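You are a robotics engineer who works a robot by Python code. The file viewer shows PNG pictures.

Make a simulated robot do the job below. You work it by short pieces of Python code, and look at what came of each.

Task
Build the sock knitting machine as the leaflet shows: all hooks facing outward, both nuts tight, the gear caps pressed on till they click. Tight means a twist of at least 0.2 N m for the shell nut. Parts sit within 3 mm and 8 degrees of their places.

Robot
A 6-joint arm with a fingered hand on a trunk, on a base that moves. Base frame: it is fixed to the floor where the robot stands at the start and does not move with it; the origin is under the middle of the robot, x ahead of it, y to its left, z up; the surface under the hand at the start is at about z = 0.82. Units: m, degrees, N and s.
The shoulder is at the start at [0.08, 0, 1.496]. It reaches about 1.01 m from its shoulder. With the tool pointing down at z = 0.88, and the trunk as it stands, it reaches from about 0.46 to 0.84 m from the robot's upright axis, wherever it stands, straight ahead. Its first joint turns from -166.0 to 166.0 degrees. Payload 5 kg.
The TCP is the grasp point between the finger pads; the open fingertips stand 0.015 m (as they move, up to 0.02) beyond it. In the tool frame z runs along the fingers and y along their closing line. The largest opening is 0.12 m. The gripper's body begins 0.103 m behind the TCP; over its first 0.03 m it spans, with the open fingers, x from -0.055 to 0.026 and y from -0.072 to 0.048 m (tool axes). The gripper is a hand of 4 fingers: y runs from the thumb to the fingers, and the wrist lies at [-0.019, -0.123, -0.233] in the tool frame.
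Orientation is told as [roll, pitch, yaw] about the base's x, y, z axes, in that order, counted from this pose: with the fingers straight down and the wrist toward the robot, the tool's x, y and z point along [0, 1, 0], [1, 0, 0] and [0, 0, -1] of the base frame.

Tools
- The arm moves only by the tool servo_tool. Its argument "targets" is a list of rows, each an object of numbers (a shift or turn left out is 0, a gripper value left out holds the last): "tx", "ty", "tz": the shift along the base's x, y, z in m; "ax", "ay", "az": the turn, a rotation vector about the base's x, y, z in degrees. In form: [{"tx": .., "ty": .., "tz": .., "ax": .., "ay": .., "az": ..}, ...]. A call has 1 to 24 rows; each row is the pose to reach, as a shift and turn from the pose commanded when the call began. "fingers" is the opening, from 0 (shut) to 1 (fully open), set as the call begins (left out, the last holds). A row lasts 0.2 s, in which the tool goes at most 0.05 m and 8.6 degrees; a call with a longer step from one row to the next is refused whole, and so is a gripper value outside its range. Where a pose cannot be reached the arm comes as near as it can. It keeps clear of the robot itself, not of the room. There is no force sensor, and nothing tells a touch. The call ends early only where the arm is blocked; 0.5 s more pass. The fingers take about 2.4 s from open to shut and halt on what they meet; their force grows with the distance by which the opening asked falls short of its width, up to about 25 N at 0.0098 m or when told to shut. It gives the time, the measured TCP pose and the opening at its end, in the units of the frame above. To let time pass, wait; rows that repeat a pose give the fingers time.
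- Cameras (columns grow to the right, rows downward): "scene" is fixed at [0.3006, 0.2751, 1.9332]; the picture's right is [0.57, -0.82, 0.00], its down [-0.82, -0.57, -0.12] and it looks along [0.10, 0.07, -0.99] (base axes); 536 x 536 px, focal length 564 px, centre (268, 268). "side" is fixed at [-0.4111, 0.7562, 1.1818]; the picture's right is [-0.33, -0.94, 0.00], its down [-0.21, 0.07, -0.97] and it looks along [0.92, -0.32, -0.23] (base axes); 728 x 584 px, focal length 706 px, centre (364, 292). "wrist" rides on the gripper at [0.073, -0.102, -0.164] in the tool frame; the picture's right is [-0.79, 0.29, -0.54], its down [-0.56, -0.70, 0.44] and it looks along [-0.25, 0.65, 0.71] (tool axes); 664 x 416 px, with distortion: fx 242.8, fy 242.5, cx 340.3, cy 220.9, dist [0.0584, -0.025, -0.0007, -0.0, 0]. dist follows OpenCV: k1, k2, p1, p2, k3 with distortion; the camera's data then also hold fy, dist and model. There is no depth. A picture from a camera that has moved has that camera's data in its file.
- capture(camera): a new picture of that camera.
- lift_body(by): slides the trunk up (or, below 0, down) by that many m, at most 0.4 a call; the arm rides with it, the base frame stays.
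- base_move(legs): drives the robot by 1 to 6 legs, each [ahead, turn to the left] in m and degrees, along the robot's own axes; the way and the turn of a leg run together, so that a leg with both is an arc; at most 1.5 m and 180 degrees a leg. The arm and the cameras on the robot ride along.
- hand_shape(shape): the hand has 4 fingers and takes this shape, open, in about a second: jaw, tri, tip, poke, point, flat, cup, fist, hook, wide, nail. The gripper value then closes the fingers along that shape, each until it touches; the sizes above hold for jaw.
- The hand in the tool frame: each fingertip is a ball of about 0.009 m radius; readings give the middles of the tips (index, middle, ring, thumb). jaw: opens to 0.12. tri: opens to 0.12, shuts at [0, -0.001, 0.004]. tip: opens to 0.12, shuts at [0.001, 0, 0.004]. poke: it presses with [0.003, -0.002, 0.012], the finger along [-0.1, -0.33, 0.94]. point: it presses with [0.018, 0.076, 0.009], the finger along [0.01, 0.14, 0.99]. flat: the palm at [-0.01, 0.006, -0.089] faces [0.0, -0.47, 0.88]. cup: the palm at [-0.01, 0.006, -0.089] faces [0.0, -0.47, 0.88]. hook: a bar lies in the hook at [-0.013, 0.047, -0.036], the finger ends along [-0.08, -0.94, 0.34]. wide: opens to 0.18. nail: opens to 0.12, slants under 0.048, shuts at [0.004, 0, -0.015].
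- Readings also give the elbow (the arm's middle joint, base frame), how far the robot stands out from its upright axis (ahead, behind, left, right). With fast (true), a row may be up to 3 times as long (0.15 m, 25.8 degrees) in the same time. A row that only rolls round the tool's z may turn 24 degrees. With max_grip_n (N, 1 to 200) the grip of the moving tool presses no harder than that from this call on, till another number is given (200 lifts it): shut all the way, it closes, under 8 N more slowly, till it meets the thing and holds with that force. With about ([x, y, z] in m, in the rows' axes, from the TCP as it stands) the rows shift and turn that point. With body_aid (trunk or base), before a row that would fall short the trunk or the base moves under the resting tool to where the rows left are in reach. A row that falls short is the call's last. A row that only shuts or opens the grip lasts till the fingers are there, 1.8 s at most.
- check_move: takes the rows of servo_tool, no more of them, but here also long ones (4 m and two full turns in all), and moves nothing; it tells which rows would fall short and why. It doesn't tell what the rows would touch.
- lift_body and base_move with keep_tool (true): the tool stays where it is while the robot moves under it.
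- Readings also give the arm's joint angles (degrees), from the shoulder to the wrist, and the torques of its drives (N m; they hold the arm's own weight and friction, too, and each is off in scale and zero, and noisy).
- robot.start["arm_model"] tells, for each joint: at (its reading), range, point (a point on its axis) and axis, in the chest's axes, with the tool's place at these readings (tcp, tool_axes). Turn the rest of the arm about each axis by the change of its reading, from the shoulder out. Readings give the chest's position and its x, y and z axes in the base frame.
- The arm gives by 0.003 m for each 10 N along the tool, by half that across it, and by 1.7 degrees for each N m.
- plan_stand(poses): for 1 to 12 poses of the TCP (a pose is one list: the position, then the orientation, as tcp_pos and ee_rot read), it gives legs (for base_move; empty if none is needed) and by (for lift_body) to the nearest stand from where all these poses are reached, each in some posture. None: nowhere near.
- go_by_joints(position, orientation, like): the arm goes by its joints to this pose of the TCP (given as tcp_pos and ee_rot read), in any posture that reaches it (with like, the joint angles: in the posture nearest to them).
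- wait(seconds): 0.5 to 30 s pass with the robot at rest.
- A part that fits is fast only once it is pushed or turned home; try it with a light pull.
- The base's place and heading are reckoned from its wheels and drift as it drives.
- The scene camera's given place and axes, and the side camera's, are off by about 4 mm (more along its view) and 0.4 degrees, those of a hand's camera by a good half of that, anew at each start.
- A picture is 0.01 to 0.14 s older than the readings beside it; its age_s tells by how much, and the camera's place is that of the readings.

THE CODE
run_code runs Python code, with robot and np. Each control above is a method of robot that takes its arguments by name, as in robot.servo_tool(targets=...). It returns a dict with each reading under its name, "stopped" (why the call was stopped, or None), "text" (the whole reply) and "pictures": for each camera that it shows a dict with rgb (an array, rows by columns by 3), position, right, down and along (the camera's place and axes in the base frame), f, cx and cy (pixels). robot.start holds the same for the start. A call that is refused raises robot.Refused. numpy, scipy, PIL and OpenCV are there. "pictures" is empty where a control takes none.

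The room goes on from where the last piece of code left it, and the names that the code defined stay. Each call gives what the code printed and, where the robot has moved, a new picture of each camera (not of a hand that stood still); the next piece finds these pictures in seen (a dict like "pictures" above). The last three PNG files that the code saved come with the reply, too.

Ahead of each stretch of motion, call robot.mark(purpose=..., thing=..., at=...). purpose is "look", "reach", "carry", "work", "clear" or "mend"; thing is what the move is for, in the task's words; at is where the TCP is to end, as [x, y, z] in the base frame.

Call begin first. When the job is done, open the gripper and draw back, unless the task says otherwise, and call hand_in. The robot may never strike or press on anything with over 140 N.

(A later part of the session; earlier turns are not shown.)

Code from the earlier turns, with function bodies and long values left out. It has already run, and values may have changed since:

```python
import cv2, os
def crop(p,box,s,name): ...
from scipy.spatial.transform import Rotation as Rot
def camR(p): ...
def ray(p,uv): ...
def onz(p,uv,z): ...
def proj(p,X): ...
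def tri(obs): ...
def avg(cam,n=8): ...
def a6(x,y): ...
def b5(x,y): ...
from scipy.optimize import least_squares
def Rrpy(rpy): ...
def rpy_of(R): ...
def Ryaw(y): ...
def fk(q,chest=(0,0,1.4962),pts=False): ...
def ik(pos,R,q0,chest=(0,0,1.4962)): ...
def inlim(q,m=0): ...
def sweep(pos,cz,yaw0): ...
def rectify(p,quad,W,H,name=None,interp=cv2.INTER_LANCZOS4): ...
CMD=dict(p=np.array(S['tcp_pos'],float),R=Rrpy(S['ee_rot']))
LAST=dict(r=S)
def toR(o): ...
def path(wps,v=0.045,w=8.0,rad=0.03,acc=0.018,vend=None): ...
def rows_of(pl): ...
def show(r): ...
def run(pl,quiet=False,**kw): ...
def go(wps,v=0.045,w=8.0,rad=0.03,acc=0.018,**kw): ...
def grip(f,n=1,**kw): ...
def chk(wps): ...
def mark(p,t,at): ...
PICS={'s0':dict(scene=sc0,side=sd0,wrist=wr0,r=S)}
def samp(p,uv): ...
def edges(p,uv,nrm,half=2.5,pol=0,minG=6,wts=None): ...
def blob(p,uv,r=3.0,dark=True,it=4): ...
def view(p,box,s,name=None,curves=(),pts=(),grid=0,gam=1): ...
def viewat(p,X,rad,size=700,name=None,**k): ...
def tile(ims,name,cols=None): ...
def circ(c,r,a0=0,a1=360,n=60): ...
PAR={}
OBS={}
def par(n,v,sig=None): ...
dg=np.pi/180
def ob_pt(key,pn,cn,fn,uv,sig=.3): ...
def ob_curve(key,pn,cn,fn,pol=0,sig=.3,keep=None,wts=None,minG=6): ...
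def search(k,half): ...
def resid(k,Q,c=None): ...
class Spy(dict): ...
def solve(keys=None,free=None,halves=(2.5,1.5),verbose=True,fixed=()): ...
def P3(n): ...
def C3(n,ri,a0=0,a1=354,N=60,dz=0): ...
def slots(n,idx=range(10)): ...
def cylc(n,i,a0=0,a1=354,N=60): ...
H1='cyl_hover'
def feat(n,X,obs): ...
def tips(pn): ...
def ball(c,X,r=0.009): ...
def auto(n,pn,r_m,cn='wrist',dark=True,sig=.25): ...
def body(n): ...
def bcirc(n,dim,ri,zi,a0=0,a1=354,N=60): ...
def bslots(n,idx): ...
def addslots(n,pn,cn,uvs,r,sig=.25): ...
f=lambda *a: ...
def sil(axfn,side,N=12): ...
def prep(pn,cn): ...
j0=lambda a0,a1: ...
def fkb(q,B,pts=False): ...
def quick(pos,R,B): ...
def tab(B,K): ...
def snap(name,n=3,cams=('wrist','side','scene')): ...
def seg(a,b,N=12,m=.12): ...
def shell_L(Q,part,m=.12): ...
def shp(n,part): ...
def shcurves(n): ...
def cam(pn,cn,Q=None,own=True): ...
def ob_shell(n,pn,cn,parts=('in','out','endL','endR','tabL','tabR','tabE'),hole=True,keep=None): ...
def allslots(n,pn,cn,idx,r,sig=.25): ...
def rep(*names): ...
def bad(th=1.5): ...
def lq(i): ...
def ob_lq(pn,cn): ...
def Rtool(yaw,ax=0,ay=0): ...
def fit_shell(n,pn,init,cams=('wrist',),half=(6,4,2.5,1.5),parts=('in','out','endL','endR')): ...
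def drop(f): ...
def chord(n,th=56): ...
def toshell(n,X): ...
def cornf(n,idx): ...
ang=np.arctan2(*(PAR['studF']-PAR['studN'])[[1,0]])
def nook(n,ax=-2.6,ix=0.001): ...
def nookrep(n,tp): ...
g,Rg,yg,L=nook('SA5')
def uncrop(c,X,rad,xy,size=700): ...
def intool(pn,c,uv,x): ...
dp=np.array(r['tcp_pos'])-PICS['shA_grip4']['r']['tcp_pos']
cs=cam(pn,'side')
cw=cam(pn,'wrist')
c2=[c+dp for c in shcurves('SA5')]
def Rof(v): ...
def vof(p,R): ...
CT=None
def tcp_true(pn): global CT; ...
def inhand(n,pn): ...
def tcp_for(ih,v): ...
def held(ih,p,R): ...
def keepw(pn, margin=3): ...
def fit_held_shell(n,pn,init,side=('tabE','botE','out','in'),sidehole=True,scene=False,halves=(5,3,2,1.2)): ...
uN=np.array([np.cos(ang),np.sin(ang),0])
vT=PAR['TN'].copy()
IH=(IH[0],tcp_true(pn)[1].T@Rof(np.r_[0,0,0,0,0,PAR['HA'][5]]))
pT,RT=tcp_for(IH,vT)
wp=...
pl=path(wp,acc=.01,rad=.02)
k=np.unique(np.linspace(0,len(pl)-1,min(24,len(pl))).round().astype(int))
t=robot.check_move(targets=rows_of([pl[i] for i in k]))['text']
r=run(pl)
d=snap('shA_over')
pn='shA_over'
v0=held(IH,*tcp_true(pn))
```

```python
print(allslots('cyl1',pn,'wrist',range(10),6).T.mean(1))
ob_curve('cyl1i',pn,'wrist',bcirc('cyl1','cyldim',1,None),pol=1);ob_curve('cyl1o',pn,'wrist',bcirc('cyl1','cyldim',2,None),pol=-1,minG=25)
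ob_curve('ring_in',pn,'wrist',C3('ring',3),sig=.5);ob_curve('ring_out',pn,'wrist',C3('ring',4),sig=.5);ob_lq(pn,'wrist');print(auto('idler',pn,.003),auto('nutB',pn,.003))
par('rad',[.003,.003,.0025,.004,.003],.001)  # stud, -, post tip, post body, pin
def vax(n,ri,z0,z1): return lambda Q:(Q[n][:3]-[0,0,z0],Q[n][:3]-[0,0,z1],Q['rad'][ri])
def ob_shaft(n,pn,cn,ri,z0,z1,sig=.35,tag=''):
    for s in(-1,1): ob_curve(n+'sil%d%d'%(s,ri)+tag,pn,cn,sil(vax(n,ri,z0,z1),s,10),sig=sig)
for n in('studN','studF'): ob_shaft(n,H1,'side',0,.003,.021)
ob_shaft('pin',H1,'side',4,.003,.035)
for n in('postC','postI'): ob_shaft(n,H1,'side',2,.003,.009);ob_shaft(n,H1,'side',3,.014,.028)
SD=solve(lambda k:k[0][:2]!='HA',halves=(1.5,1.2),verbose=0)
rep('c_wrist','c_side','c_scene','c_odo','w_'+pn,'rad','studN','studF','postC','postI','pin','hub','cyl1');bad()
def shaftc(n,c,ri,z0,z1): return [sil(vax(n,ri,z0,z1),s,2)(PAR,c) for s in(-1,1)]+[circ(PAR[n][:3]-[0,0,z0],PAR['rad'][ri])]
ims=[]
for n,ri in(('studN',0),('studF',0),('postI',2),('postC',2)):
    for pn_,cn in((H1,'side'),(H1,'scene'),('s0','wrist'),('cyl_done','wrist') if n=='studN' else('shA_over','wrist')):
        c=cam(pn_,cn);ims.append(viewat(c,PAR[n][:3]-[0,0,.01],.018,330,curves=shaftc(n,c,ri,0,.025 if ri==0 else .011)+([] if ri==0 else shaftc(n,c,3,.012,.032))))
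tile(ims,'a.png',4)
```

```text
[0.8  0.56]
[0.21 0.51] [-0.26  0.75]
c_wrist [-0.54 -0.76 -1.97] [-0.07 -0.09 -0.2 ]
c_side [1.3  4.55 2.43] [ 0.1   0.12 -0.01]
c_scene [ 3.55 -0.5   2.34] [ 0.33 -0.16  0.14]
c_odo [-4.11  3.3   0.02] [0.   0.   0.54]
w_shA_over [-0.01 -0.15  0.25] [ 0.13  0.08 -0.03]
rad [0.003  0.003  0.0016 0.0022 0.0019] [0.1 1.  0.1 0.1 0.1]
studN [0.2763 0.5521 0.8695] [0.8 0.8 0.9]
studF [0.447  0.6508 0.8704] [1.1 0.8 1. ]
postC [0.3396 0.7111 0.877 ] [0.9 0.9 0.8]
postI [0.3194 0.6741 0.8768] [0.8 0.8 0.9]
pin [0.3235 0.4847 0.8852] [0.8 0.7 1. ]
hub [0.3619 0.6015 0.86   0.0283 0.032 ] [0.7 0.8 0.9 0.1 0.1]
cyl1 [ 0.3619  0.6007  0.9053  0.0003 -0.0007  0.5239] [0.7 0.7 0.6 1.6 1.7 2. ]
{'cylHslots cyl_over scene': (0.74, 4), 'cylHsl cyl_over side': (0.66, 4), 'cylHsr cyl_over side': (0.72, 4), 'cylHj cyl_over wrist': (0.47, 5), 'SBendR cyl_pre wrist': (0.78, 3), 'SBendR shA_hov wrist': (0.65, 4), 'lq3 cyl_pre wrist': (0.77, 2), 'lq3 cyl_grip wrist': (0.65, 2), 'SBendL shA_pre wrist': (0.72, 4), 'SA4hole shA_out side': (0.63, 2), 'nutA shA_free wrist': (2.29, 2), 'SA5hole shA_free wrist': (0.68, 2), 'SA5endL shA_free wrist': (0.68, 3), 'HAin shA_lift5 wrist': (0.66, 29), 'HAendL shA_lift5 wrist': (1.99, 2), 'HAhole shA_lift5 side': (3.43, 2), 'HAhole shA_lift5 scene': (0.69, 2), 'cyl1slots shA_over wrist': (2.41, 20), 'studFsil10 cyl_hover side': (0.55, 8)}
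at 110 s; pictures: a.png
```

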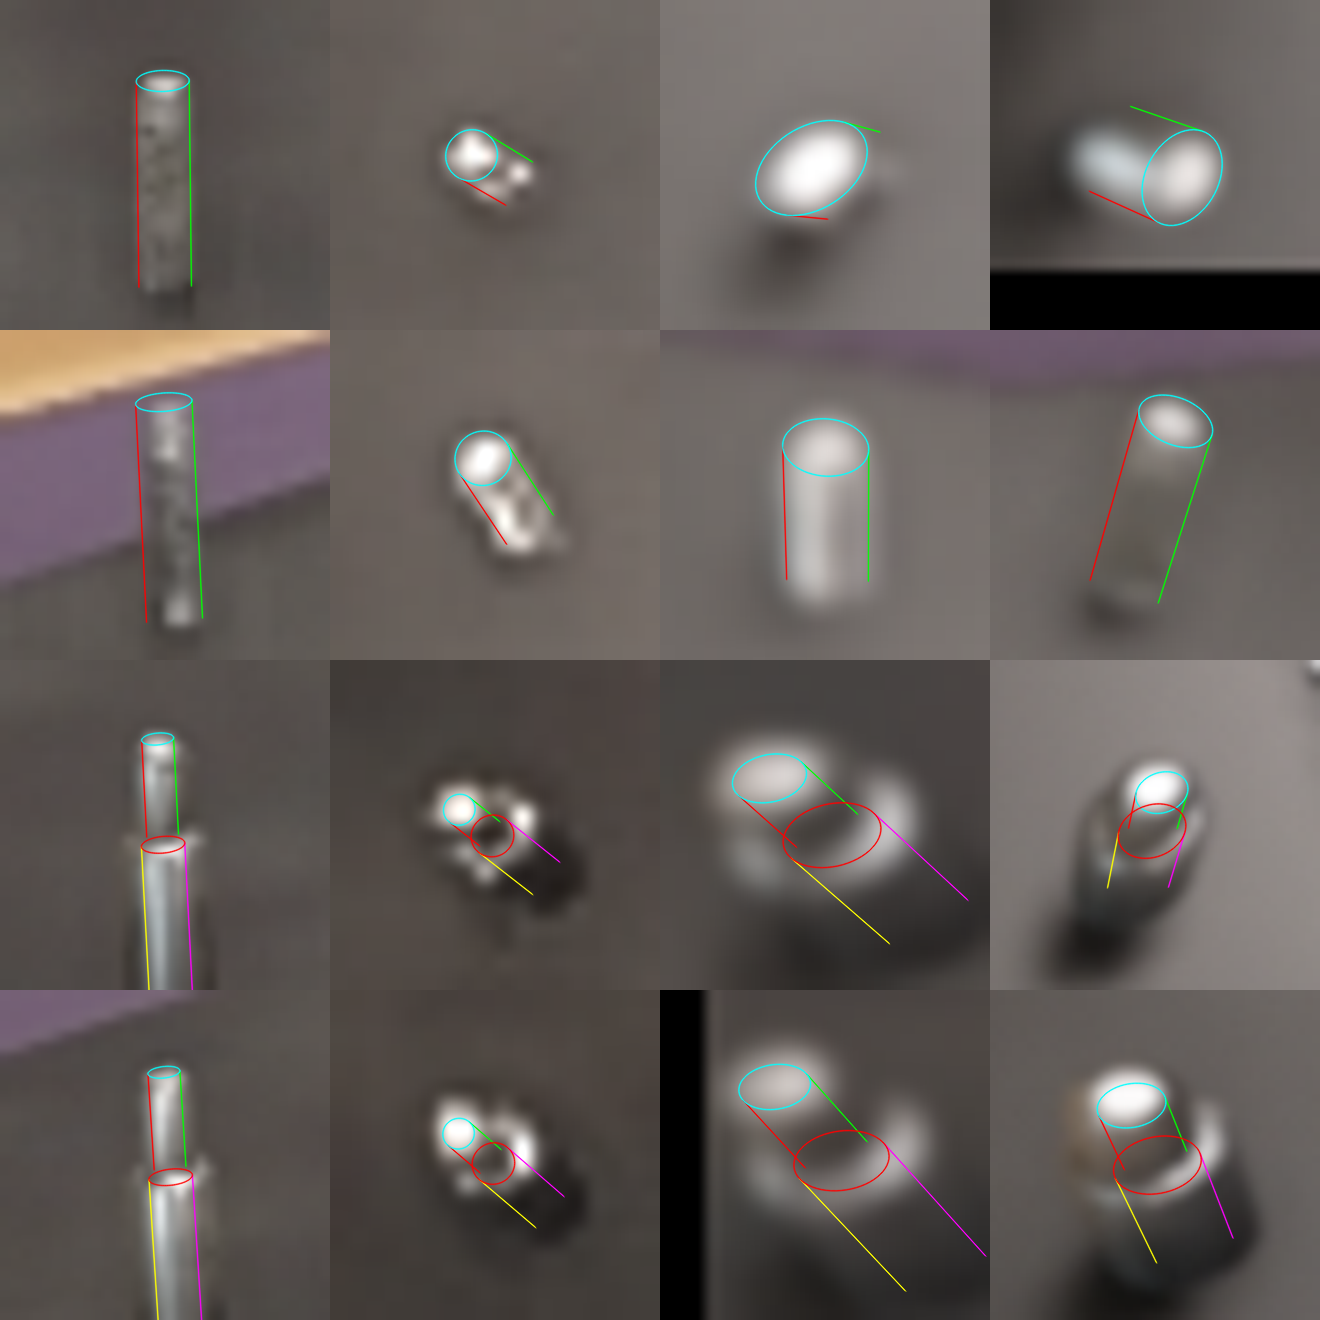

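```python
from scipy.special import erf
drop(lambda k:'sil' in k[0] and k[0][:5]!='studN');drop(lambda k:k[0][:2]=='HA' or k[:2]==('nutA','shA_free'))
SLOT=[.0066,.0031]
def slotfit(c,v,k,blur=1.1,size=False):
    R=Rof(v);t=k*36*dg;er=R@[np.cos(t),np.sin(t),0];et=R@[-np.sin(t),np.cos(t),0];X=v[:3]+er*PAR['cyldim'][0]
    u0=proj(c,X);J=np.stack([(proj(c,X+e*1e-3)-proj(c,X-e*1e-3))/2e-3 for e in(er,et)],1);Ji=np.linalg.inv(J)
    h=int(np.abs(J).sum(1).max()*.008)+2;gx,gy=np.meshgrid(np.arange(int(u0[0])-h,int(u0[0])+h+1),np.arange(int(u0[1])-h,int(u0[1])+h+1))
    H,W=c['rgb'].shape[:2];m=(gx>=0)&(gx<W)&(gy>=0)&(gy<H);gx,gy=gx[m],gy[m]
    L=(np.stack([gx+.5,gy+.5],-1)-u0)@Ji.T;sg=blur*np.linalg.norm(Ji,axis=1)
    m=(np.abs(L[:,0])<max(.0045,.0083-1.8*sg[0]))&(np.abs(L[:,1])<.007);L=L[m];I=c['f32'][gy[m],gx[m]].mean(-1)
    def mod(x):
        a,b=(x[2]*1e-3,x[3]*1e-3) if size else SLOT
        box=lambda z,w,s:.5*(erf((z+w/2)/s/2**.5)-erf((z-w/2)/s/2**.5))
        B=box(L[:,0]-x[0]*1e-3,a,sg[0])*box(L[:,1]-x[1]*1e-3,b,sg[1])
        A=np.stack([1-B,(1-B)*L[:,0]*100,(1-B)*L[:,1]*100,B],1);co=np.linalg.lstsq(A,I,rcond=None)[0];return A@co-I,co
    best=min(((np.sum(mod([a,b,6.6,3.1])[0]**2) if mod([a,b,6.6,3.1])[1][3]<mod([a,b,6.6,3.1])[1][0] else 1e12,a,b) for a in(-1.5,0,1.5) for b in(-2,-1,0,1,2)))
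    s=least_squares(lambda x:mod(x)[0],[best[1],best[2]]+([6.6,3.1] if size else []));res,co=mod(s.x)
    return u0+J@(s.x[:2]*1e-3),s.x,np.std(res)/max(co[0]-co[3],1e-3),co[0]-co[3]
def allslots(n,pn,cn,idx,r=None,sig=.15,qmax=.07):
    prep(pn,cn);c=cam(pn,cn);out=[(k,)+slotfit(c,PAR[n],k,1.1 if cn=='wrist' else .5) for k in idx];good=[o for o in out if o[3]<qmax and o[4]>15 and np.abs(o[2]).max()<3]
    if good: ob_pt(n+'slots',pn,cn,bslots(n,[o[0] for o in good]),[o[1] for o in good],sig)
    return ' '.join('%d:(%.2f,%.2f q%.2f)'%(o[0],o[2][0],o[2][1],o[3]) for o in out)
print([np.round(slotfit(cam(pn,'wrist'),PAR['cyl1'],k,1.1,True)[1],2) for k in(2,3,4,5)])
print(allslots('cyl1',pn,'wrist',range(10)));print(allslots('cyl1','cyl_done','wrist',[0,1,2,3,4,5,8,9]));print(allslots('cyl1','shA_hov','scene',range(10),sig=.25,qmax=.15))
for n,pns in dict(postC=['s0','cyl_over','cyl_down','cyl_done','shA_over'],postI=['s0','cyl_over','cyl_down','cyl_done','shA_over'],studF=['s0','cyl_done','shA_over'],studN=['s0','cyl_done'],pin=['s0']).items():
    print(n,[auto(n,p_,.0022,dark=False,sig=.3) for p_ in pns if not(n=='postC' and p_=='s0')])
SD=solve(halves=(1.5,1.2),verbose=0)
rep('c_wrist','c_side','c_scene','c_odo','w_'+pn,'studN','studF','postC','postI','pin','hub','cyl1');bad()
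v0=held(IH,*tcp_true(pn))
n='HA2';drop(lambda k:k[0].startswith(n));par(n,v0,[.01,.01,.01,.06,.06,.1])
ob_shell(n,pn,'wrist',('in','endL','out'),hole=False,keep=keepw(pn,6))
ob_shell(n,pn,'side',('in','out'),hole=False,keep=lambda u:(u[:,0]<281));ob_shell(n,pn,'side',('botE',),hole=False)
ob_curve(n+'tabR',pn,'side',shp(n,'tabR'),sig=.4);ob_pt(n+'hole',pn,'side',shp(n,'hole'),blob(d['side'],(329,404.3),4),.25)
ob_pt(n+'hole',pn,'scene',shp(n,'hole'),(141,264.5),.4);ob_curve(n+'tabE',pn,'scene',shp(n,'botE'),sig=.6)
SD=solve(lambda k:k[0].startswith(n),free=[n],halves=(2.5,1.5,1.2),verbose=2);print(PAR[n][3:]/dg)
print('hole bottom',body(n)(PAR,[0,0,-.01]),'stud',PAR['studN'],'arc centre',body(n)(PAR,[.099,0,0]),PAR['cyl1'][:3])
tile([viewat(cam(pn,cn),body(n)(PAR,[.03,0,0]),.08,700,curves=shcurves(n)+[body(n)(PAR,circ([0,0,0],.0035))],gam=.6,pts=[o['uv'][o['ok']] for k,o in OBS.items() if k[0][:3]==n and k[2]==cn and o.get('curve')]) for cn in('side','wrist','scene')],'a.png',2)
```

```text
[array([ 0.04, -0.04,  6.25,  3.22]), array([-0.04, -0.06,  6.24,  3.45]), array([ 0.04, -0.01,  6.31,  3.21]), array([0.31, 0.17, 6.74, 2.69])]
0:(-0.05,0.03 q0.02) 1:(0.01,-0.04 q0.02) 2:(0.04,-0.04 q0.03) 3:(-0.04,-0.06 q0.03) 4:(0.03,-0.01 q0.02) 5:(0.32,0.20 q0.08) 6:(0.24,-0.23 q0.06) 7:(-0.06,0.07 q0.03) 8:(-0.07,0.03 q0.03) 9:(-0.02,0.01 q0.02)
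0:(0.24,0.24 q0.05) 1:(0.03,-0.07 q0.02) 2:(-0.32,-0.01 q0.04) 3:(0.12,-0.05 q0.06) 4:(0.04,0.20 q0.05) 5:(-0.21,-0.14 q0.08) 8:(0.10,0.06 q0.04) 9:(0.02,0.10 q0.05)
0:(0.09,-0.23 q0.07) 1:(0.22,-0.22 q0.06) 2:(-0.01,-0.09 q0.07) 3:(0.15,0.12 q0.07) 4:(0.10,-0.00 q0.07) 5:(0.02,0.02 q0.05) 6:(0.13,-0.03 q0.08) 7:(0.21,0.18 q0.07) 8:(0.44,-0.01 q0.06) 9:(-0.03,-0.16 q0.07)
postC [array([-0.16,  0.09]), array([-0.39,  0.16]), array([-0.02, -0.33]), array([-0.68, -1.07])]
postI [array([ 0.36, -0.08]), array([-0.2 , -0.09]), array([-0.4 , -0.03]), array([ 0.08, -0.31]), array([-0.93, -0.68])]
studF [array([-0.3 ,  1.17]), array([-0.22, -0.12]), array([-0.54,  0.33])]
studN [array([0.29, 0.07]), array([-0.49, -0.16])]
pin [array([0.2 , 0.06])]
c_wrist [-0.43 -0.67 -1.98] [-0.06 -0.09 -0.2 ]
c_side [1.39 4.39 1.92] [ 0.09  0.12 -0.04]
c_scene [ 3.49 -0.13  2.37] [ 0.34 -0.16  0.13]
c_odo [-4.14  3.35  0.01] [0.   0.   0.52]
w_shA_over [ 0.   -0.06  0.3 ] [ 0.14  0.08 -0.05]
studN [0.2762 0.5522 0.869 ] [0.6 0.7 0.9]
studF [0.4466 0.6509 0.8701] [0.9 0.8 0.8]
postC [0.3399 0.7113 0.8768] [0.8 0.8 0.8]
postI [0.3197 0.6744 0.8764] [0.7 0.8 0.7]
pin [0.3234 0.4845 0.8852] [0.7 0.7 0.9]
hub [0.3619 0.6016 0.86   0.0283 0.032 ] [0.7 0.7 0.8 0.1 0.1]
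cyl1 [ 0.3617  0.6006  0.9053  0.0003 -0.0001  0.524 ] [0.7 0.7 0.6 1.5 1.5 1.7]
{'studF s0 wrist': (0.61, 2), 'cylHslots cyl_over scene': (0.7, 4), 'cylHsl cyl_over side': (0.74, 3), 'cylHsr cyl_over side': (0.71, 4), 'cylHj cyl_over wrist': (0.47, 5), 'SBendR cyl_pre wrist': (0.78, 3), 'SBendR shA_hov wrist': (0.65, 4), 'lq3 cyl_pre wrist': (0.77, 2), 'lq3 cyl_grip wrist': (0.65, 2), 'SBendL shA_pre wrist': (0.72, 4), 'SA4hole shA_out side': (0.56, 2), 'SA5hole shA_free wrist': (0.69, 2)}
HA2 [ 0.2747  0.5498  0.8857  0.0165 -0.0354  0.5475] sd [0.25 0.13 0.15 2.11 5.26 3.  ]
rms {'HA2in shA_over wrist': (0.15, 12), 'HA2endL shA_over wrist': (0.06, 5), 'HA2out shA_over wrist': (0.22, 8), 'HA2in shA_over side': (0.21, 9), 'HA2out shA_over side': (0.17, 8), 'HA2botE shA_over side': (0.23, 12), 'HA2tabR shA_over side': (0.22, 11), 'HA2hole shA_over side': (0.39, 2), 'HA2hole shA_over scene': (0.11, 2), 'HA2tabE shA_over scene': (0.29, 12)}
[ 0.948  -2.026  31.3707]
hole bottom [0.275  0.55   0.8757] stud [0.2762 0.5522 0.869 ] arc centre [0.3591 0.6014 0.8895] [0.3617 0.6006 0.9053]
at 110 s; pictures: a.png
```

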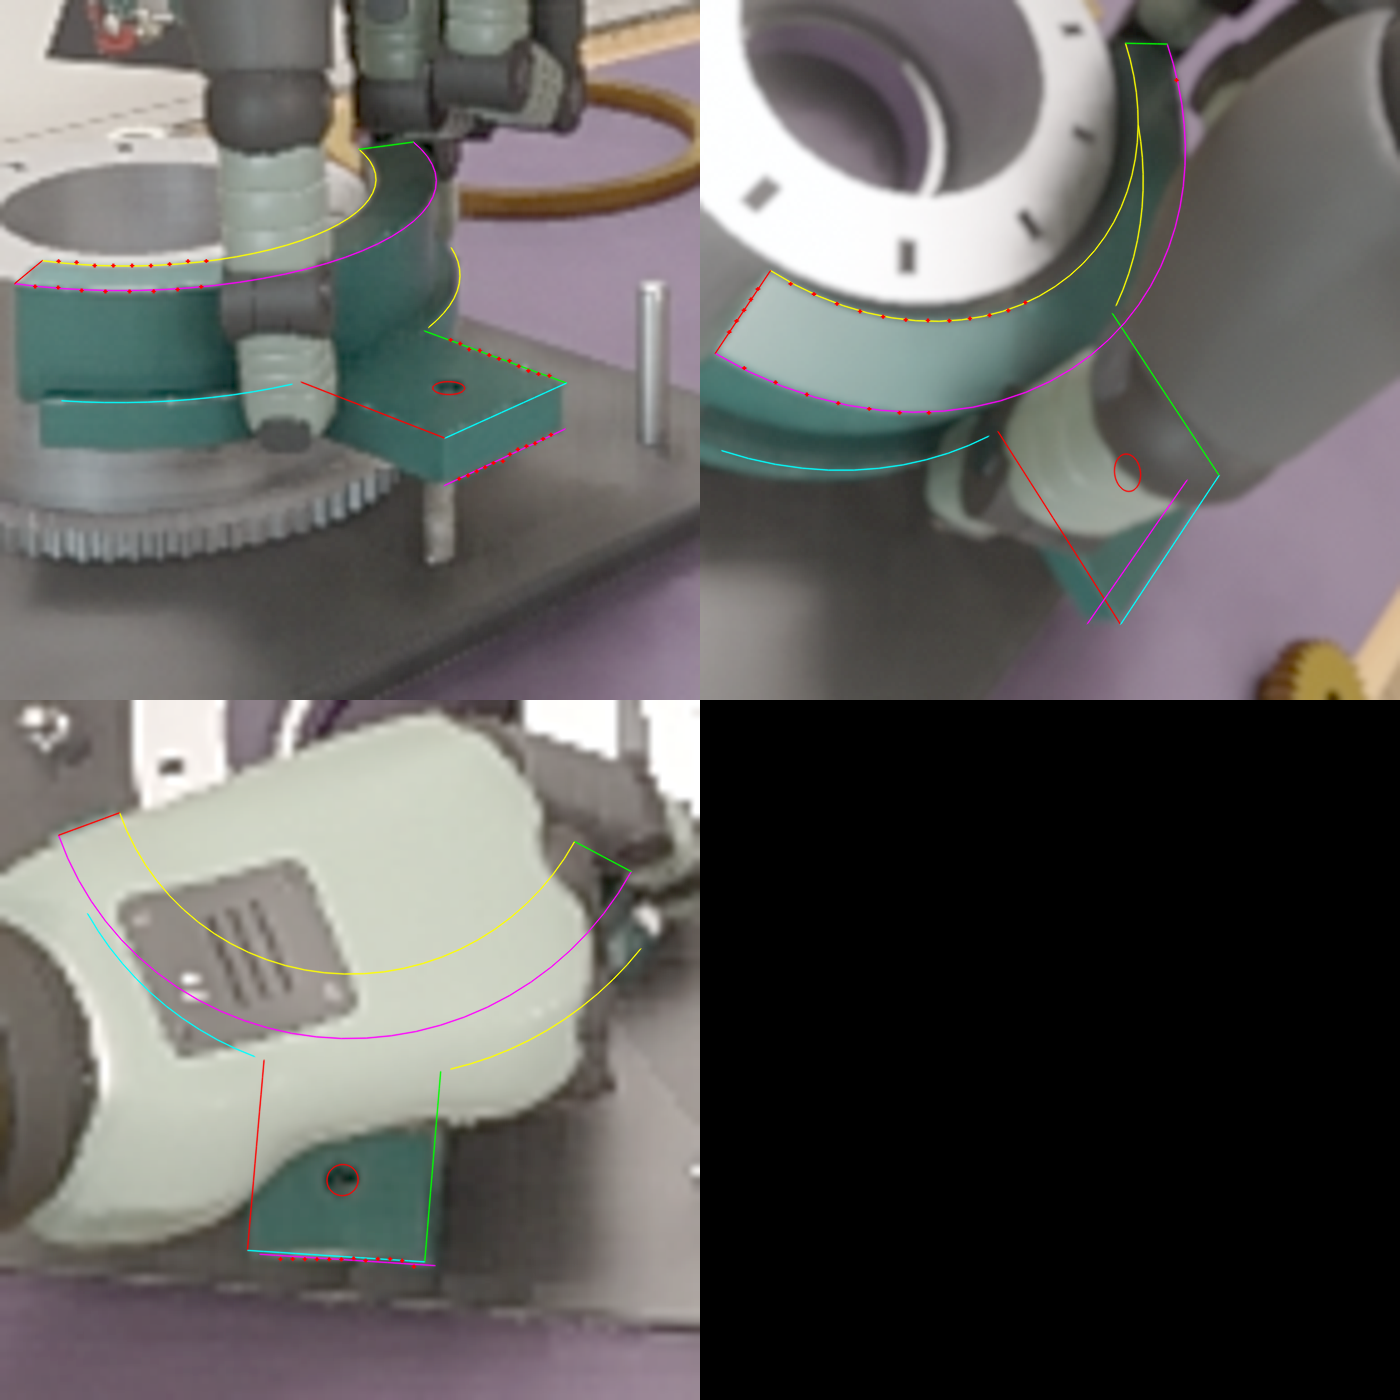

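```python
def move_body(n,pn,v,speed=0.004,then=(),**kw):
    """move so that the held body n (as fitted in picture pn) comes to pose v; corrects the command by the measured error"""
    p,R=tcp_true(pn);p2,R2=tcp_for(inhand(n,pn),v);cp,cR=PICS[pn]['cmd'];pc=cp+(p2-p);Rc=R2@R.T@cR
    return go([(pc,Rc,speed)]+[(pc+np.array(dv),Rc,s) for dv,s in then],rad=.001,**kw)
def refit_shell(n,pn,v0):
    drop(lambda k:k[0].startswith(n));par(n,v0,[.01,.01,.01,.06,.06,.1]);d=PICS[pn]
    ob_shell(n,pn,'wrist',('in','endL','out'),hole=False,keep=keepw(pn,6))
    ob_shell(n,pn,'side',('in','out'),hole=False,keep=lambda u:(u[:,0]<281));ob_shell(n,pn,'side',('botE',),hole=False)
    ob_curve(n+'tabR',pn,'side',shp(n,'tabR'),sig=.4);ob_curve(n+'tabE',pn,'scene',shp(n,'botE'),sig=.6)
    ob_pt(n+'hole',pn,'side',shp(n,'hole'),blob(d['side'],proj(cam(pn,'side'),v0[:3]),4),.25)
    return solve(lambda k:k[0].startswith(n),free=[n],halves=(2,1.5,1.2),verbose=1)
def locate(pn,idx=range(10),cyl='cyl1'):
    prep(pn,'wrist')
    for _ in range(2):
        t=allslots(cyl,pn,'wrist',idx);solve(lambda k:k[1]==pn and k[2]=='wrist' and k[0].startswith(cyl),free=['w_'+pn],halves=(0,),verbose=0)
    print(t);p,R=tcp_true(pn);print('true-read',np.round((p-PICS[pn]['r']['tcp_pos'])*1e3,2),'true-cmd',np.round((p-PICS[pn]['cmd'][0])*1e3,2))
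IH=inhand('HA2',pn)
vT=np.r_[PAR['studN'][:2],0.869+.010+.0025,0,0,29.8*dg]
r=move_body('HA2',pn,vT)
d=snap('shA_over2');pn='shA_over2';locate(pn)
n='HA3';refit_shell(n,pn,held(IH,*tcp_true(pn)));print(PAR[n][3:]/dg,'hole bottom - stud',(body(n)(PAR,[0,0,-.01])-PAR['studN'])*1e3,inhand(n,pn)[0],IH[0])
tile([viewat(cam(pn,cn),body(n)(PAR,[.0,0,0]),.04,600,curves=shcurves(n)+[body(n)(PAR,circ([0,0,0],.0035))],gam=.6) for cn in('side','scene')],'a.png',2)
```

```text
t 110.6 tcp [0.3285, 0.5569, 0.8871] [-1.7, -1.6, -32.8] err mm [ 0.5 -0.8 -0.2] deg [ 0.1  -0.18  0.16] w 0.0943 stop None
   q [-44.6, 13.4, 0.0, 99.0, -41.9, -111.6, 78.0] tq [-0.89, 17.9, 0.57, 10.44, -1.67, 0.33, 0.18] chest [-0.0783, 0.1869, 1.4105]
0:(0.01,0.01 q0.02) 1:(-0.02,-0.06 q0.02) 2:(0.02,0.00 q0.03) 3:(0.02,0.01 q0.02) 4:(0.04,0.07 q0.02) 5:(0.21,0.40 q0.10) 6:(-0.05,-0.16 q0.11) 7:(-0.11,0.03 q0.06) 8:(0.10,0.01 q0.02) 9:(-0.06,0.03 q0.03)
true-read [ 1.08 -0.06 -0.35] true-cmd [ 1.55 -0.83 -0.57]
HA3 [ 0.2778  0.5508  0.8811  0.0034 -0.0072  0.5382] sd [0.25 0.14 0.15 1.85 4.65 2.59]
rms {}
[ 0.1932 -0.4123 30.8358] hole bottom - stud [ 1.7026 -1.3156  2.0182] [-0.033  -0.0404  0.0055] [-0.0333 -0.0417  0.0047]
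at 111 s; pictures: scene, wrist, side, a.png
```

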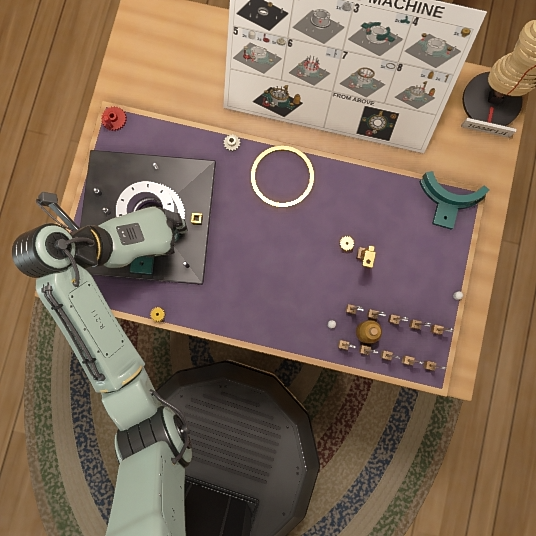

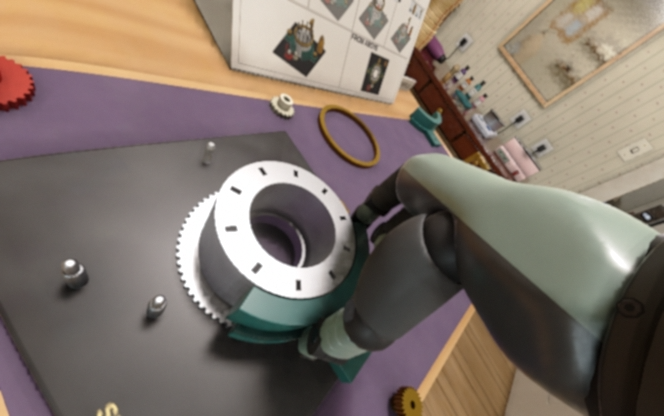

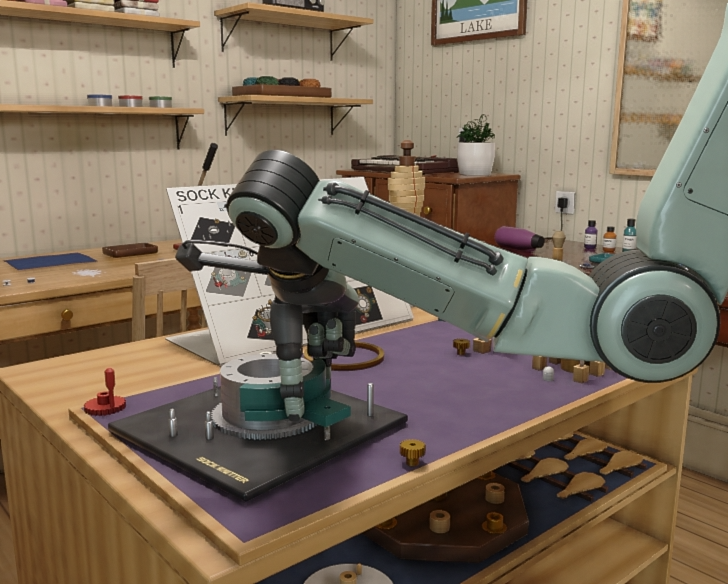

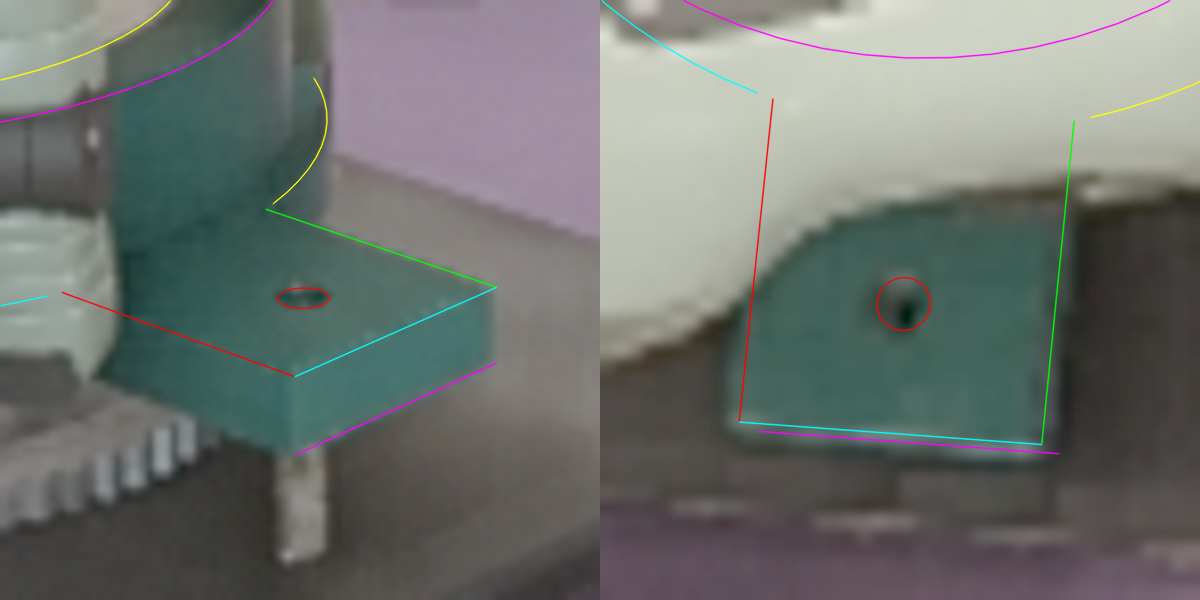

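```python
def statics(pn,names=('postC','postI','studF'),ring=True,lqq=True):
    prep(pn,'wrist');out=[auto(n,pn,.0022,dark=False,sig=.3) for n in names]
    if ring: ob_curve('ring_in',pn,'wrist',C3('ring',3),sig=.6);ob_curve('ring_out',pn,'wrist',C3('ring',4),sig=.6)
    if lqq: ob_lq(pn,'wrist')
    return out
drop(lambda k:k[1]==pn and k[0].startswith('cyl1'))
print(statics(pn),auto('idler',pn,.003),auto('nutB',pn,.003))
par('cyl2',PAR['cyl1'],[.002,.002,1e-4,1e-4,1e-4,.03]);allslots('cyl2',pn,'wrist',range(10));print(allslots('cyl2',pn,'scene',[0,1,2,8,9],sig=.25,qmax=.12))
ob_curve('cyl2o',pn,'scene',bcirc('cyl2','cyldim',2,None,0,110,20),sig=.3)
ob_curve(n+'tabRs',pn,'scene',shp(n,'botR'),sig=.5,keep=lambda u:u[:,1]>260);ob_pt(n+'hole',pn,'scene',shp(n,'hole'),uncrop(cam(pn,'scene'),PAR[n][:3],.04,(298,303),600),.3)
SD=solve(lambda k:k[1]==pn,free=[n,'cyl2','w_'+pn],halves=(1.5,1.2),verbose=2)
print(PAR[n][3:]/dg,'hole bottom - stud',(body(n)(PAR,[0,0,-.01])-PAR['studN'])*1e3,inhand(n,pn)[0],IH[0],'cyl moved',(PAR['cyl2']-PAR['cyl1'])*1e3)
p,R=tcp_true(pn);print('true-read',np.round((p-PICS[pn]['r']['tcp_pos'])*1e3,2),'true-cmd',np.round((p-PICS[pn]['cmd'][0])*1e3,2))
```

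```text
[array([-0.5 , -0.35]), array([-0.29,  0.06]), array([-0.45, -0.11])] [-0.35  0.09] [0.2  0.14]
0:(0.19,-0.19 q0.07) 1:(0.34,-0.27 q0.06) 2:(0.05,-0.16 q0.07) 8:(0.40,0.09 q0.06) 9:(0.03,-0.07 q0.06)
HA3 [ 0.2774  0.551   0.8812  0.0038 -0.0028  0.5351] sd [0.21 0.13 0.13 1.88 4.21 2.35]
cyl2 [ 0.3617  0.6005  0.9053  0.0003 -0.0001  0.5241] sd [0.1  0.09 0.09 0.1  0.1  0.95]
w_shA_over2 [-0.18  0.35  1.03] [0.001 0.077 0.067] sd [0.2 0.1 0.1] [0.02 0.04 0.04]
rms {'HA3in shA_over2 wrist': (0.55, 21), 'HA3endL shA_over2 wrist': (0.09, 5), 'HA3out shA_over2 wrist': (0.52, 9), 'HA3in shA_over2 side': (0.16, 9), 'HA3out shA_over2 side': (0.25, 8), 'HA3botE shA_over2 side': (0.22, 11), 'HA3tabR shA_over2 side': (0.14, 10), 'HA3tabE shA_over2 scene': (0.35, 12), 'HA3hole shA_over2 side': (0.11, 2), 'postC shA_over2 wrist': (0.22, 2), 'postI shA_over2 wrist': (0.06, 2), 'studF shA_over2 wrist': (0.18, 2), 'ring_in shA_over2 wrist': (0.22, 56), 'ring_out shA_over2 wrist': (0.2, 42), 'lq0 shA_over2 wrist': (0.21, 16), 'lq1 shA_over2 wrist': (0.3, 16), 'lq2 shA_over2 wrist': (0.26, 16), 'lq3 shA_over2 wrist': (0.33, 16), 'idler shA_over2 wrist': (0.13, 2), 'nutB shA_over2 wrist': (0.14, 2), 'cyl2slots shA_over2 wrist': (0.05, 16), 'cyl2slots shA_over2 scene': (0.13, 10), 'cyl2o shA_over2 scene': (0.27, 19), 'HA3tabRs shA_over2 scene': (0.46, 8), 'HA3hole shA_over2 scene': (0.19, 2)}
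[ 0.216  -0.1593 30.656 ] hole bottom - stud [ 1.2425 -1.1766  2.2026] [-0.0331 -0.0408  0.0051] [-0.0333 -0.0417  0.0047] cyl moved [-0.0534 -0.0725  0.0179  0.0012 -0.0018  0.0489]
true-read [ 1.05 -0.18 -0.41] true-cmd [ 1.52 -0.94 -0.63]
at 111 s; pictures: none, as the robot has not moved
```

```python
def remeasure_shell(n,pn,IH):
    prep(pn,'wrist');statics(pn);allslots('cyl2',pn,'wrist',range(10))
    solve(lambda k:k[1]==pn,free=['w_'+pn],halves=(2,1.2),verbose=0)
    v0=held(IH,*tcp_true(pn));refit_shell(n,pn,v0)
    ob_curve(n+'tabRs',pn,'scene',shp(n,'botR'),sig=.5,keep=lambda u:u[:,1]>260)
    solve(lambda k:k[0].startswith(n),free=[n],halves=(1.2,),verbose=0)
    p,R=tcp_true(pn);print('true-read',np.round((p-PICS[pn]['r']['tcp_pos'])*1e3,2),'true-cmd',np.round((p-PICS[pn]['cmd'][0])*1e3,2))
    print('by hand',(body_v(v0,[0,0,-.01])-PAR['studN'])*1e3,'by fit',(body(n)(PAR,[0,0,-.01])-PAR['studN'])*1e3,PAR[n][3:]/dg)
def body_v(v,L): return np.asarray(L)@Rof(v).T+v[:3]
IH=inhand('HA3',pn)
vT=np.r_[PAR['studN'][:2],0.869+.010+.001,0,0,29.9*dg]
r=move_body('HA3',pn,vT)
d=snap('shA_over3');pn='shA_over3';n='HA4';remeasure_shell(n,pn,IH)
tile([viewat(cam(pn,cn),body(n)(PAR,[.0,0,0]),.04,600,curves=shcurves(n)+[body(n)(PAR,circ([0,0,0],.0035))],gam=.6) for cn in('side','scene')],'a.png',2)
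```

```text
t 111.3 tcp [0.3277, 0.5581, 0.8848] [-2.4, -1.6, -33.9] err mm [ 0.8 -0.1 -1.1] deg [-0.27  0.05 -0.21] w 0.0943 stop None
   q [-44.7, 13.9, 0.0, 98.0, -41.9, -112.3, 78.9] tq [-0.44, 17.5, 1.06, 10.63, -1.58, 0.3, 0.24] chest [-0.0796, 0.1874, 1.4073]
HA4 [ 0.2756  0.5526  0.88   -0.007  -0.0083  0.51  ] sd [0.29 0.15 0.16 2.17 5.03 3.05]
rms {}
true-read [ 0.62 -0.74  0.18] true-cmd [ 1.42 -0.85 -0.93]
by hand [-0.1654  0.2477  0.8118] by fit [-0.8149  0.4405  1.0385] [-0.4066 -0.3018 29.0561]
at 111 s; pictures: scene, wrist, side, a.png
```

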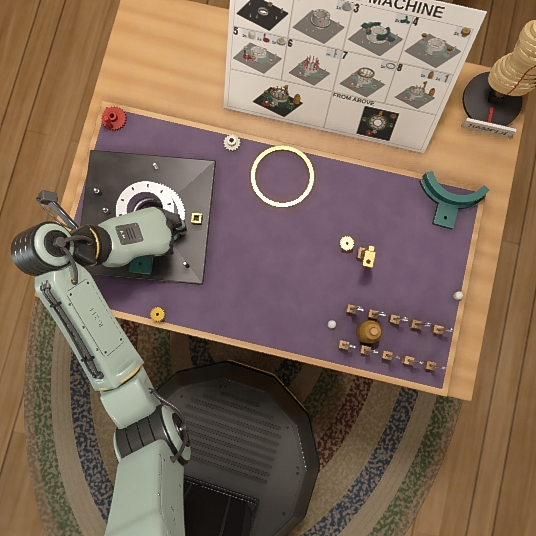

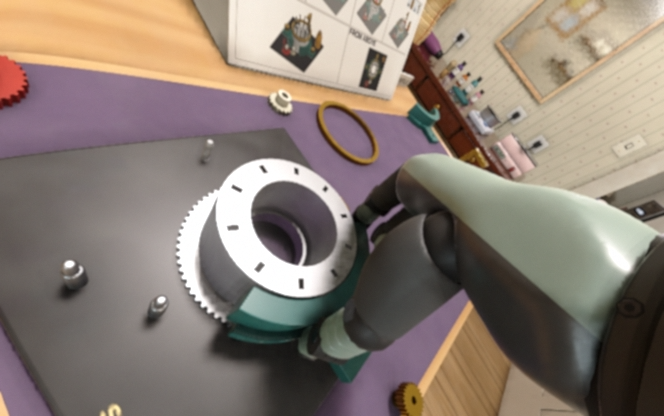

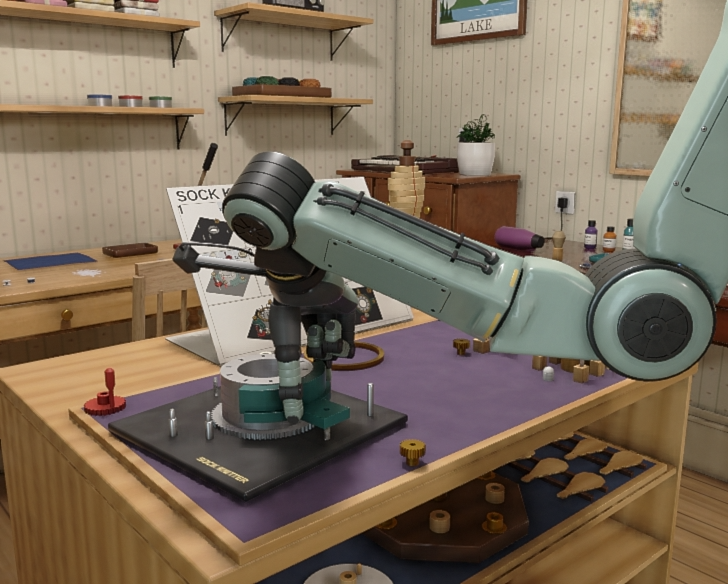

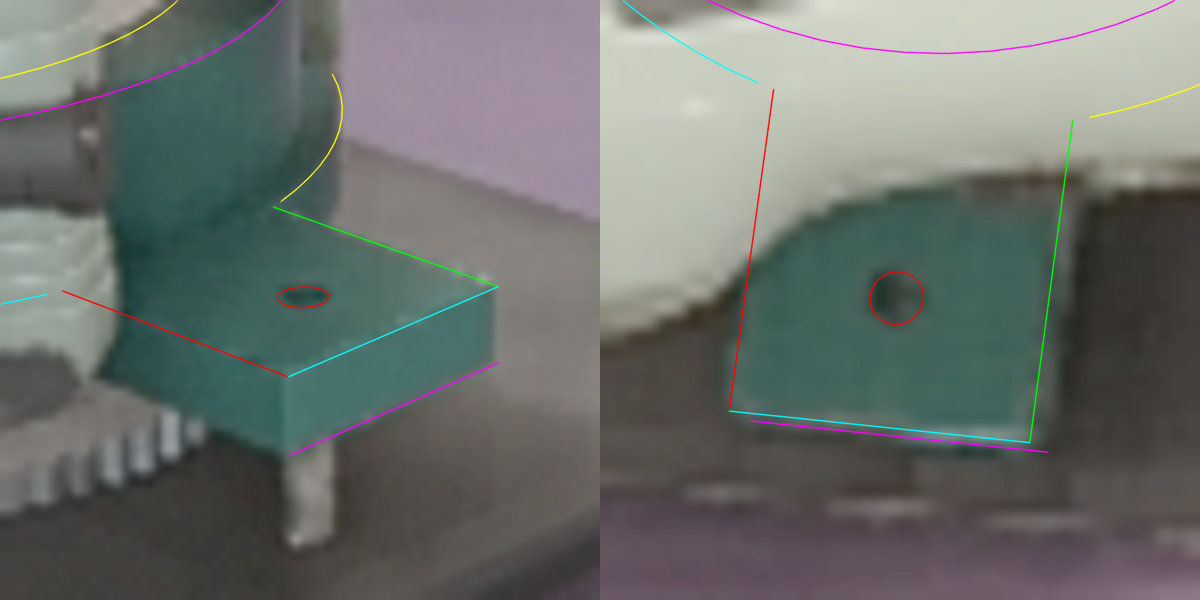

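```python
p=CMD['p']+[.0004,-.0003,0]
r=go([(p-[0,0,.0005],None,.002),(p-[0,0,.009],None,.0015)],rad=.0002);print(r['fingertips'])
d=snap('shA_in');pn='shA_in';n='HA5';remeasure_shell(n,pn,IH)
tile([viewat(cam(pn,cn),body(n)(PAR,[.0,0,0]),.06,700,curves=shcurves(n)+[body(n)(PAR,circ([0,0,0],.0035))],gam=.6) for cn in('side','scene')],'a.png',2)
```

```text
t 113.0 tcp [0.3284, 0.5575, 0.8769] [-2.3, -1.4, -33.8] err mm [ 1.1 -0.4 -0. ] deg [-0.07  0.16 -0.1 ] w 0.0943 stop None
   q [-44.7, 13.6, 0.0, 97.0, -41.6, -111.4, 79.7] tq [-0.06, 17.23, 1.12, 10.38, -1.46, 0.26, 0.29] chest [-0.0794, 0.1875, 1.4073]
[[0.0004, 0.0529, 0.0046], [-0.0108, -0.0035, -0.0702], [-0.0342, -0.005, -0.0773], [-0.0002, -0.0559, 0.0043]]
HA5 [ 0.2755  0.5525  0.8722 -0.0065 -0.0149  0.5055] sd [0.26 0.14 0.15 2.09 5.21 2.93]
rms {}
true-read [ 0.16 -0.35  0.29] true-cmd [ 1.26 -0.76  0.27]
by hand [ 0.0757 -0.0088 -6.9546] by fit [-0.499   0.307  -6.8199] [-0.4067 -0.9238 28.9191]
at 113 s; pictures: scene, wrist, side, a.png
```

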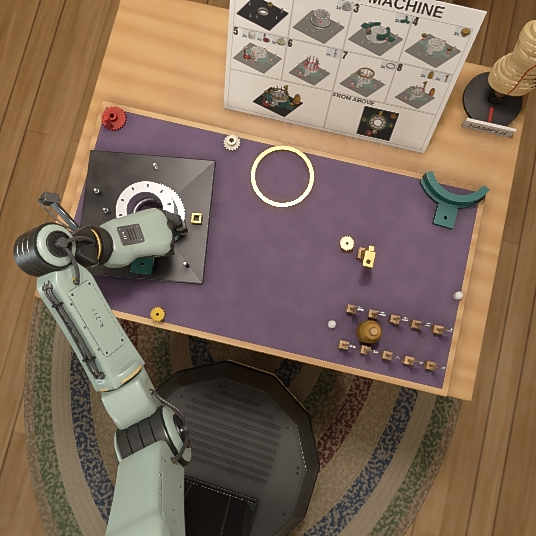

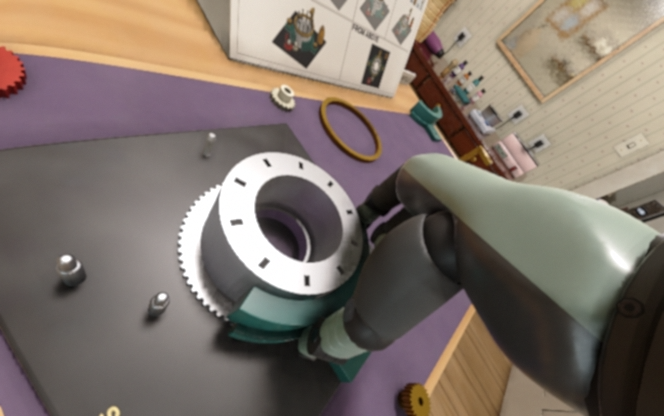

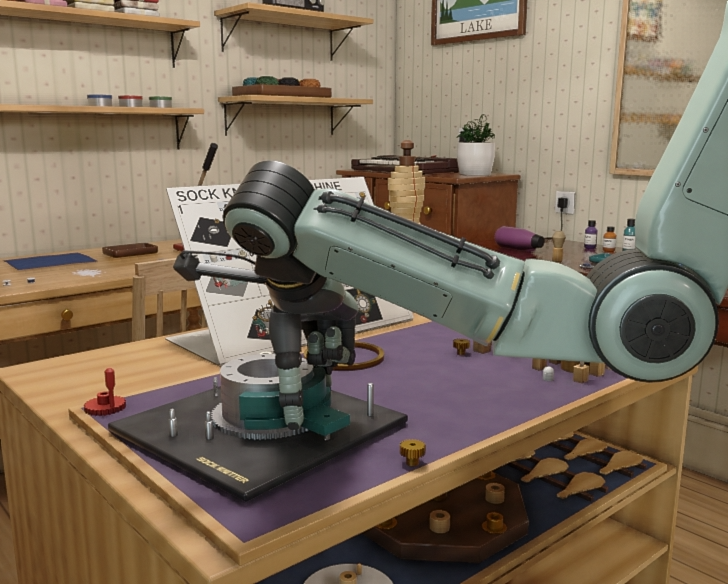

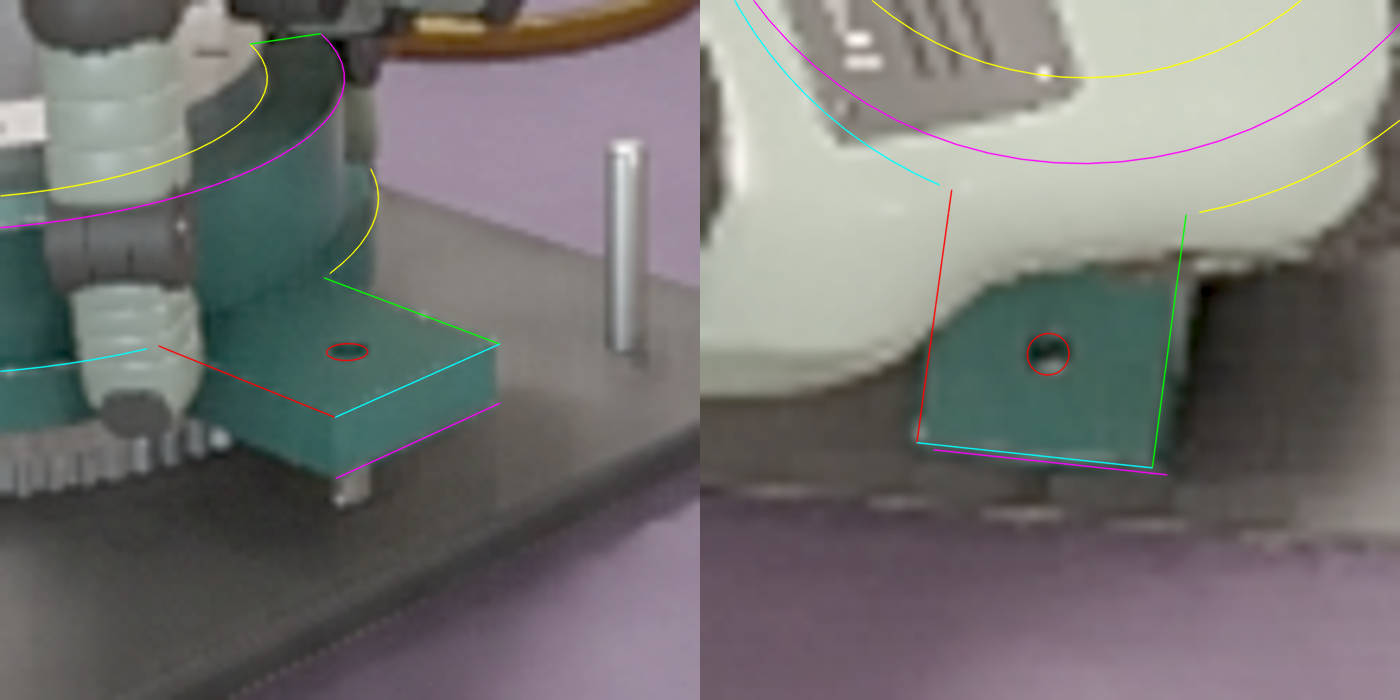

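```python
def turn_about(p,R,c,deg):
    M=Rot.from_euler('z',deg,degrees=True).as_matrix();c=np.array([c[0],c[1],0]);return M@(p-c)+c,M@R
p,R=turn_about(CMD['p'],CMD['R'],PAR['studN'],0.7)
r=go([(p-[0,0,.004],R,.003),(p-[0,0,.0185],R,.003)],rad=.0005);print(r['fingertips'])
d=snap('shA_down');pn='shA_down'
mark('clear','shell',CMD['p']+[0,0,.07])
r=grip(0.87);print(r['fingertips'])
r=go([(CMD['p']+[0,0,.045],None,.012)])
d=snap('shA_done');pn='shA_done'
tile([viewat(cam(k,'side'),body('TN')(PAR,[.03,0,0]),.08,700,curves=shcurves('TN'),gam=.6) for k in('shA_down','shA_done')],'a.png',2)
```

```text
t 114.8 tcp [0.3287, 0.5593, 0.8597] [-2.0, -1.2, -33.2] err mm [1.5 0.8 1.3] deg [ 0.29  0.16 -0.2 ] w 0.0922 stop None
   q [-44.6, 12.9, 0.0, 95.3, -40.5, -109.0, 81.2] tq [-0.92, 15.43, 0.86, 8.17, -0.68, 0.05, 0.23] chest [-0.0796, 0.1873, 1.4074]
[[0.0004, 0.0529, 0.0046], [-0.0108, -0.0035, -0.0702], [-0.0342, -0.005, -0.0773], [-0.0008, -0.0563, 0.0045]]
t 116.3 tcp [0.3264, 0.5589, 0.8586] [-2.0, -1.1, -33.2] err mm [-0.8  0.4  0.2] deg [ 0.34  0.25 -0.2 ] w 0.1052 stop None
   q [-44.5, 12.8, 0.0, 95.2, -40.3, -108.7, 81.3] tq [-1.04, 16.16, 0.64, 9.14, -1.16, 0.13, 0.18] chest [-0.0796, 0.1872, 1.4073]
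[[0.0, 0.0609, 0.0052], [-0.0114, -0.0045, -0.0572], [-0.0329, -0.0093, -0.0663], [-0.0002, -0.0639, 0.0028]]
t 117.8 tcp [0.3271, 0.558, 0.9026] [-2.0, -1.2, -33.2] err mm [-0.1 -0.5 -0.8] deg [ 0.29  0.16 -0.2 ] w 0.1018 stop None
   q [-44.6, 14.3, 0.0, 100.7, -42.2, -114.1, 76.4] tq [-0.71, 16.84, 1.2, 9.0, -1.39, 0.14, 0.21] chest [-0.0796, 0.1874, 1.4073]
at 118 s; pictures: scene, wrist, side, a.png
```

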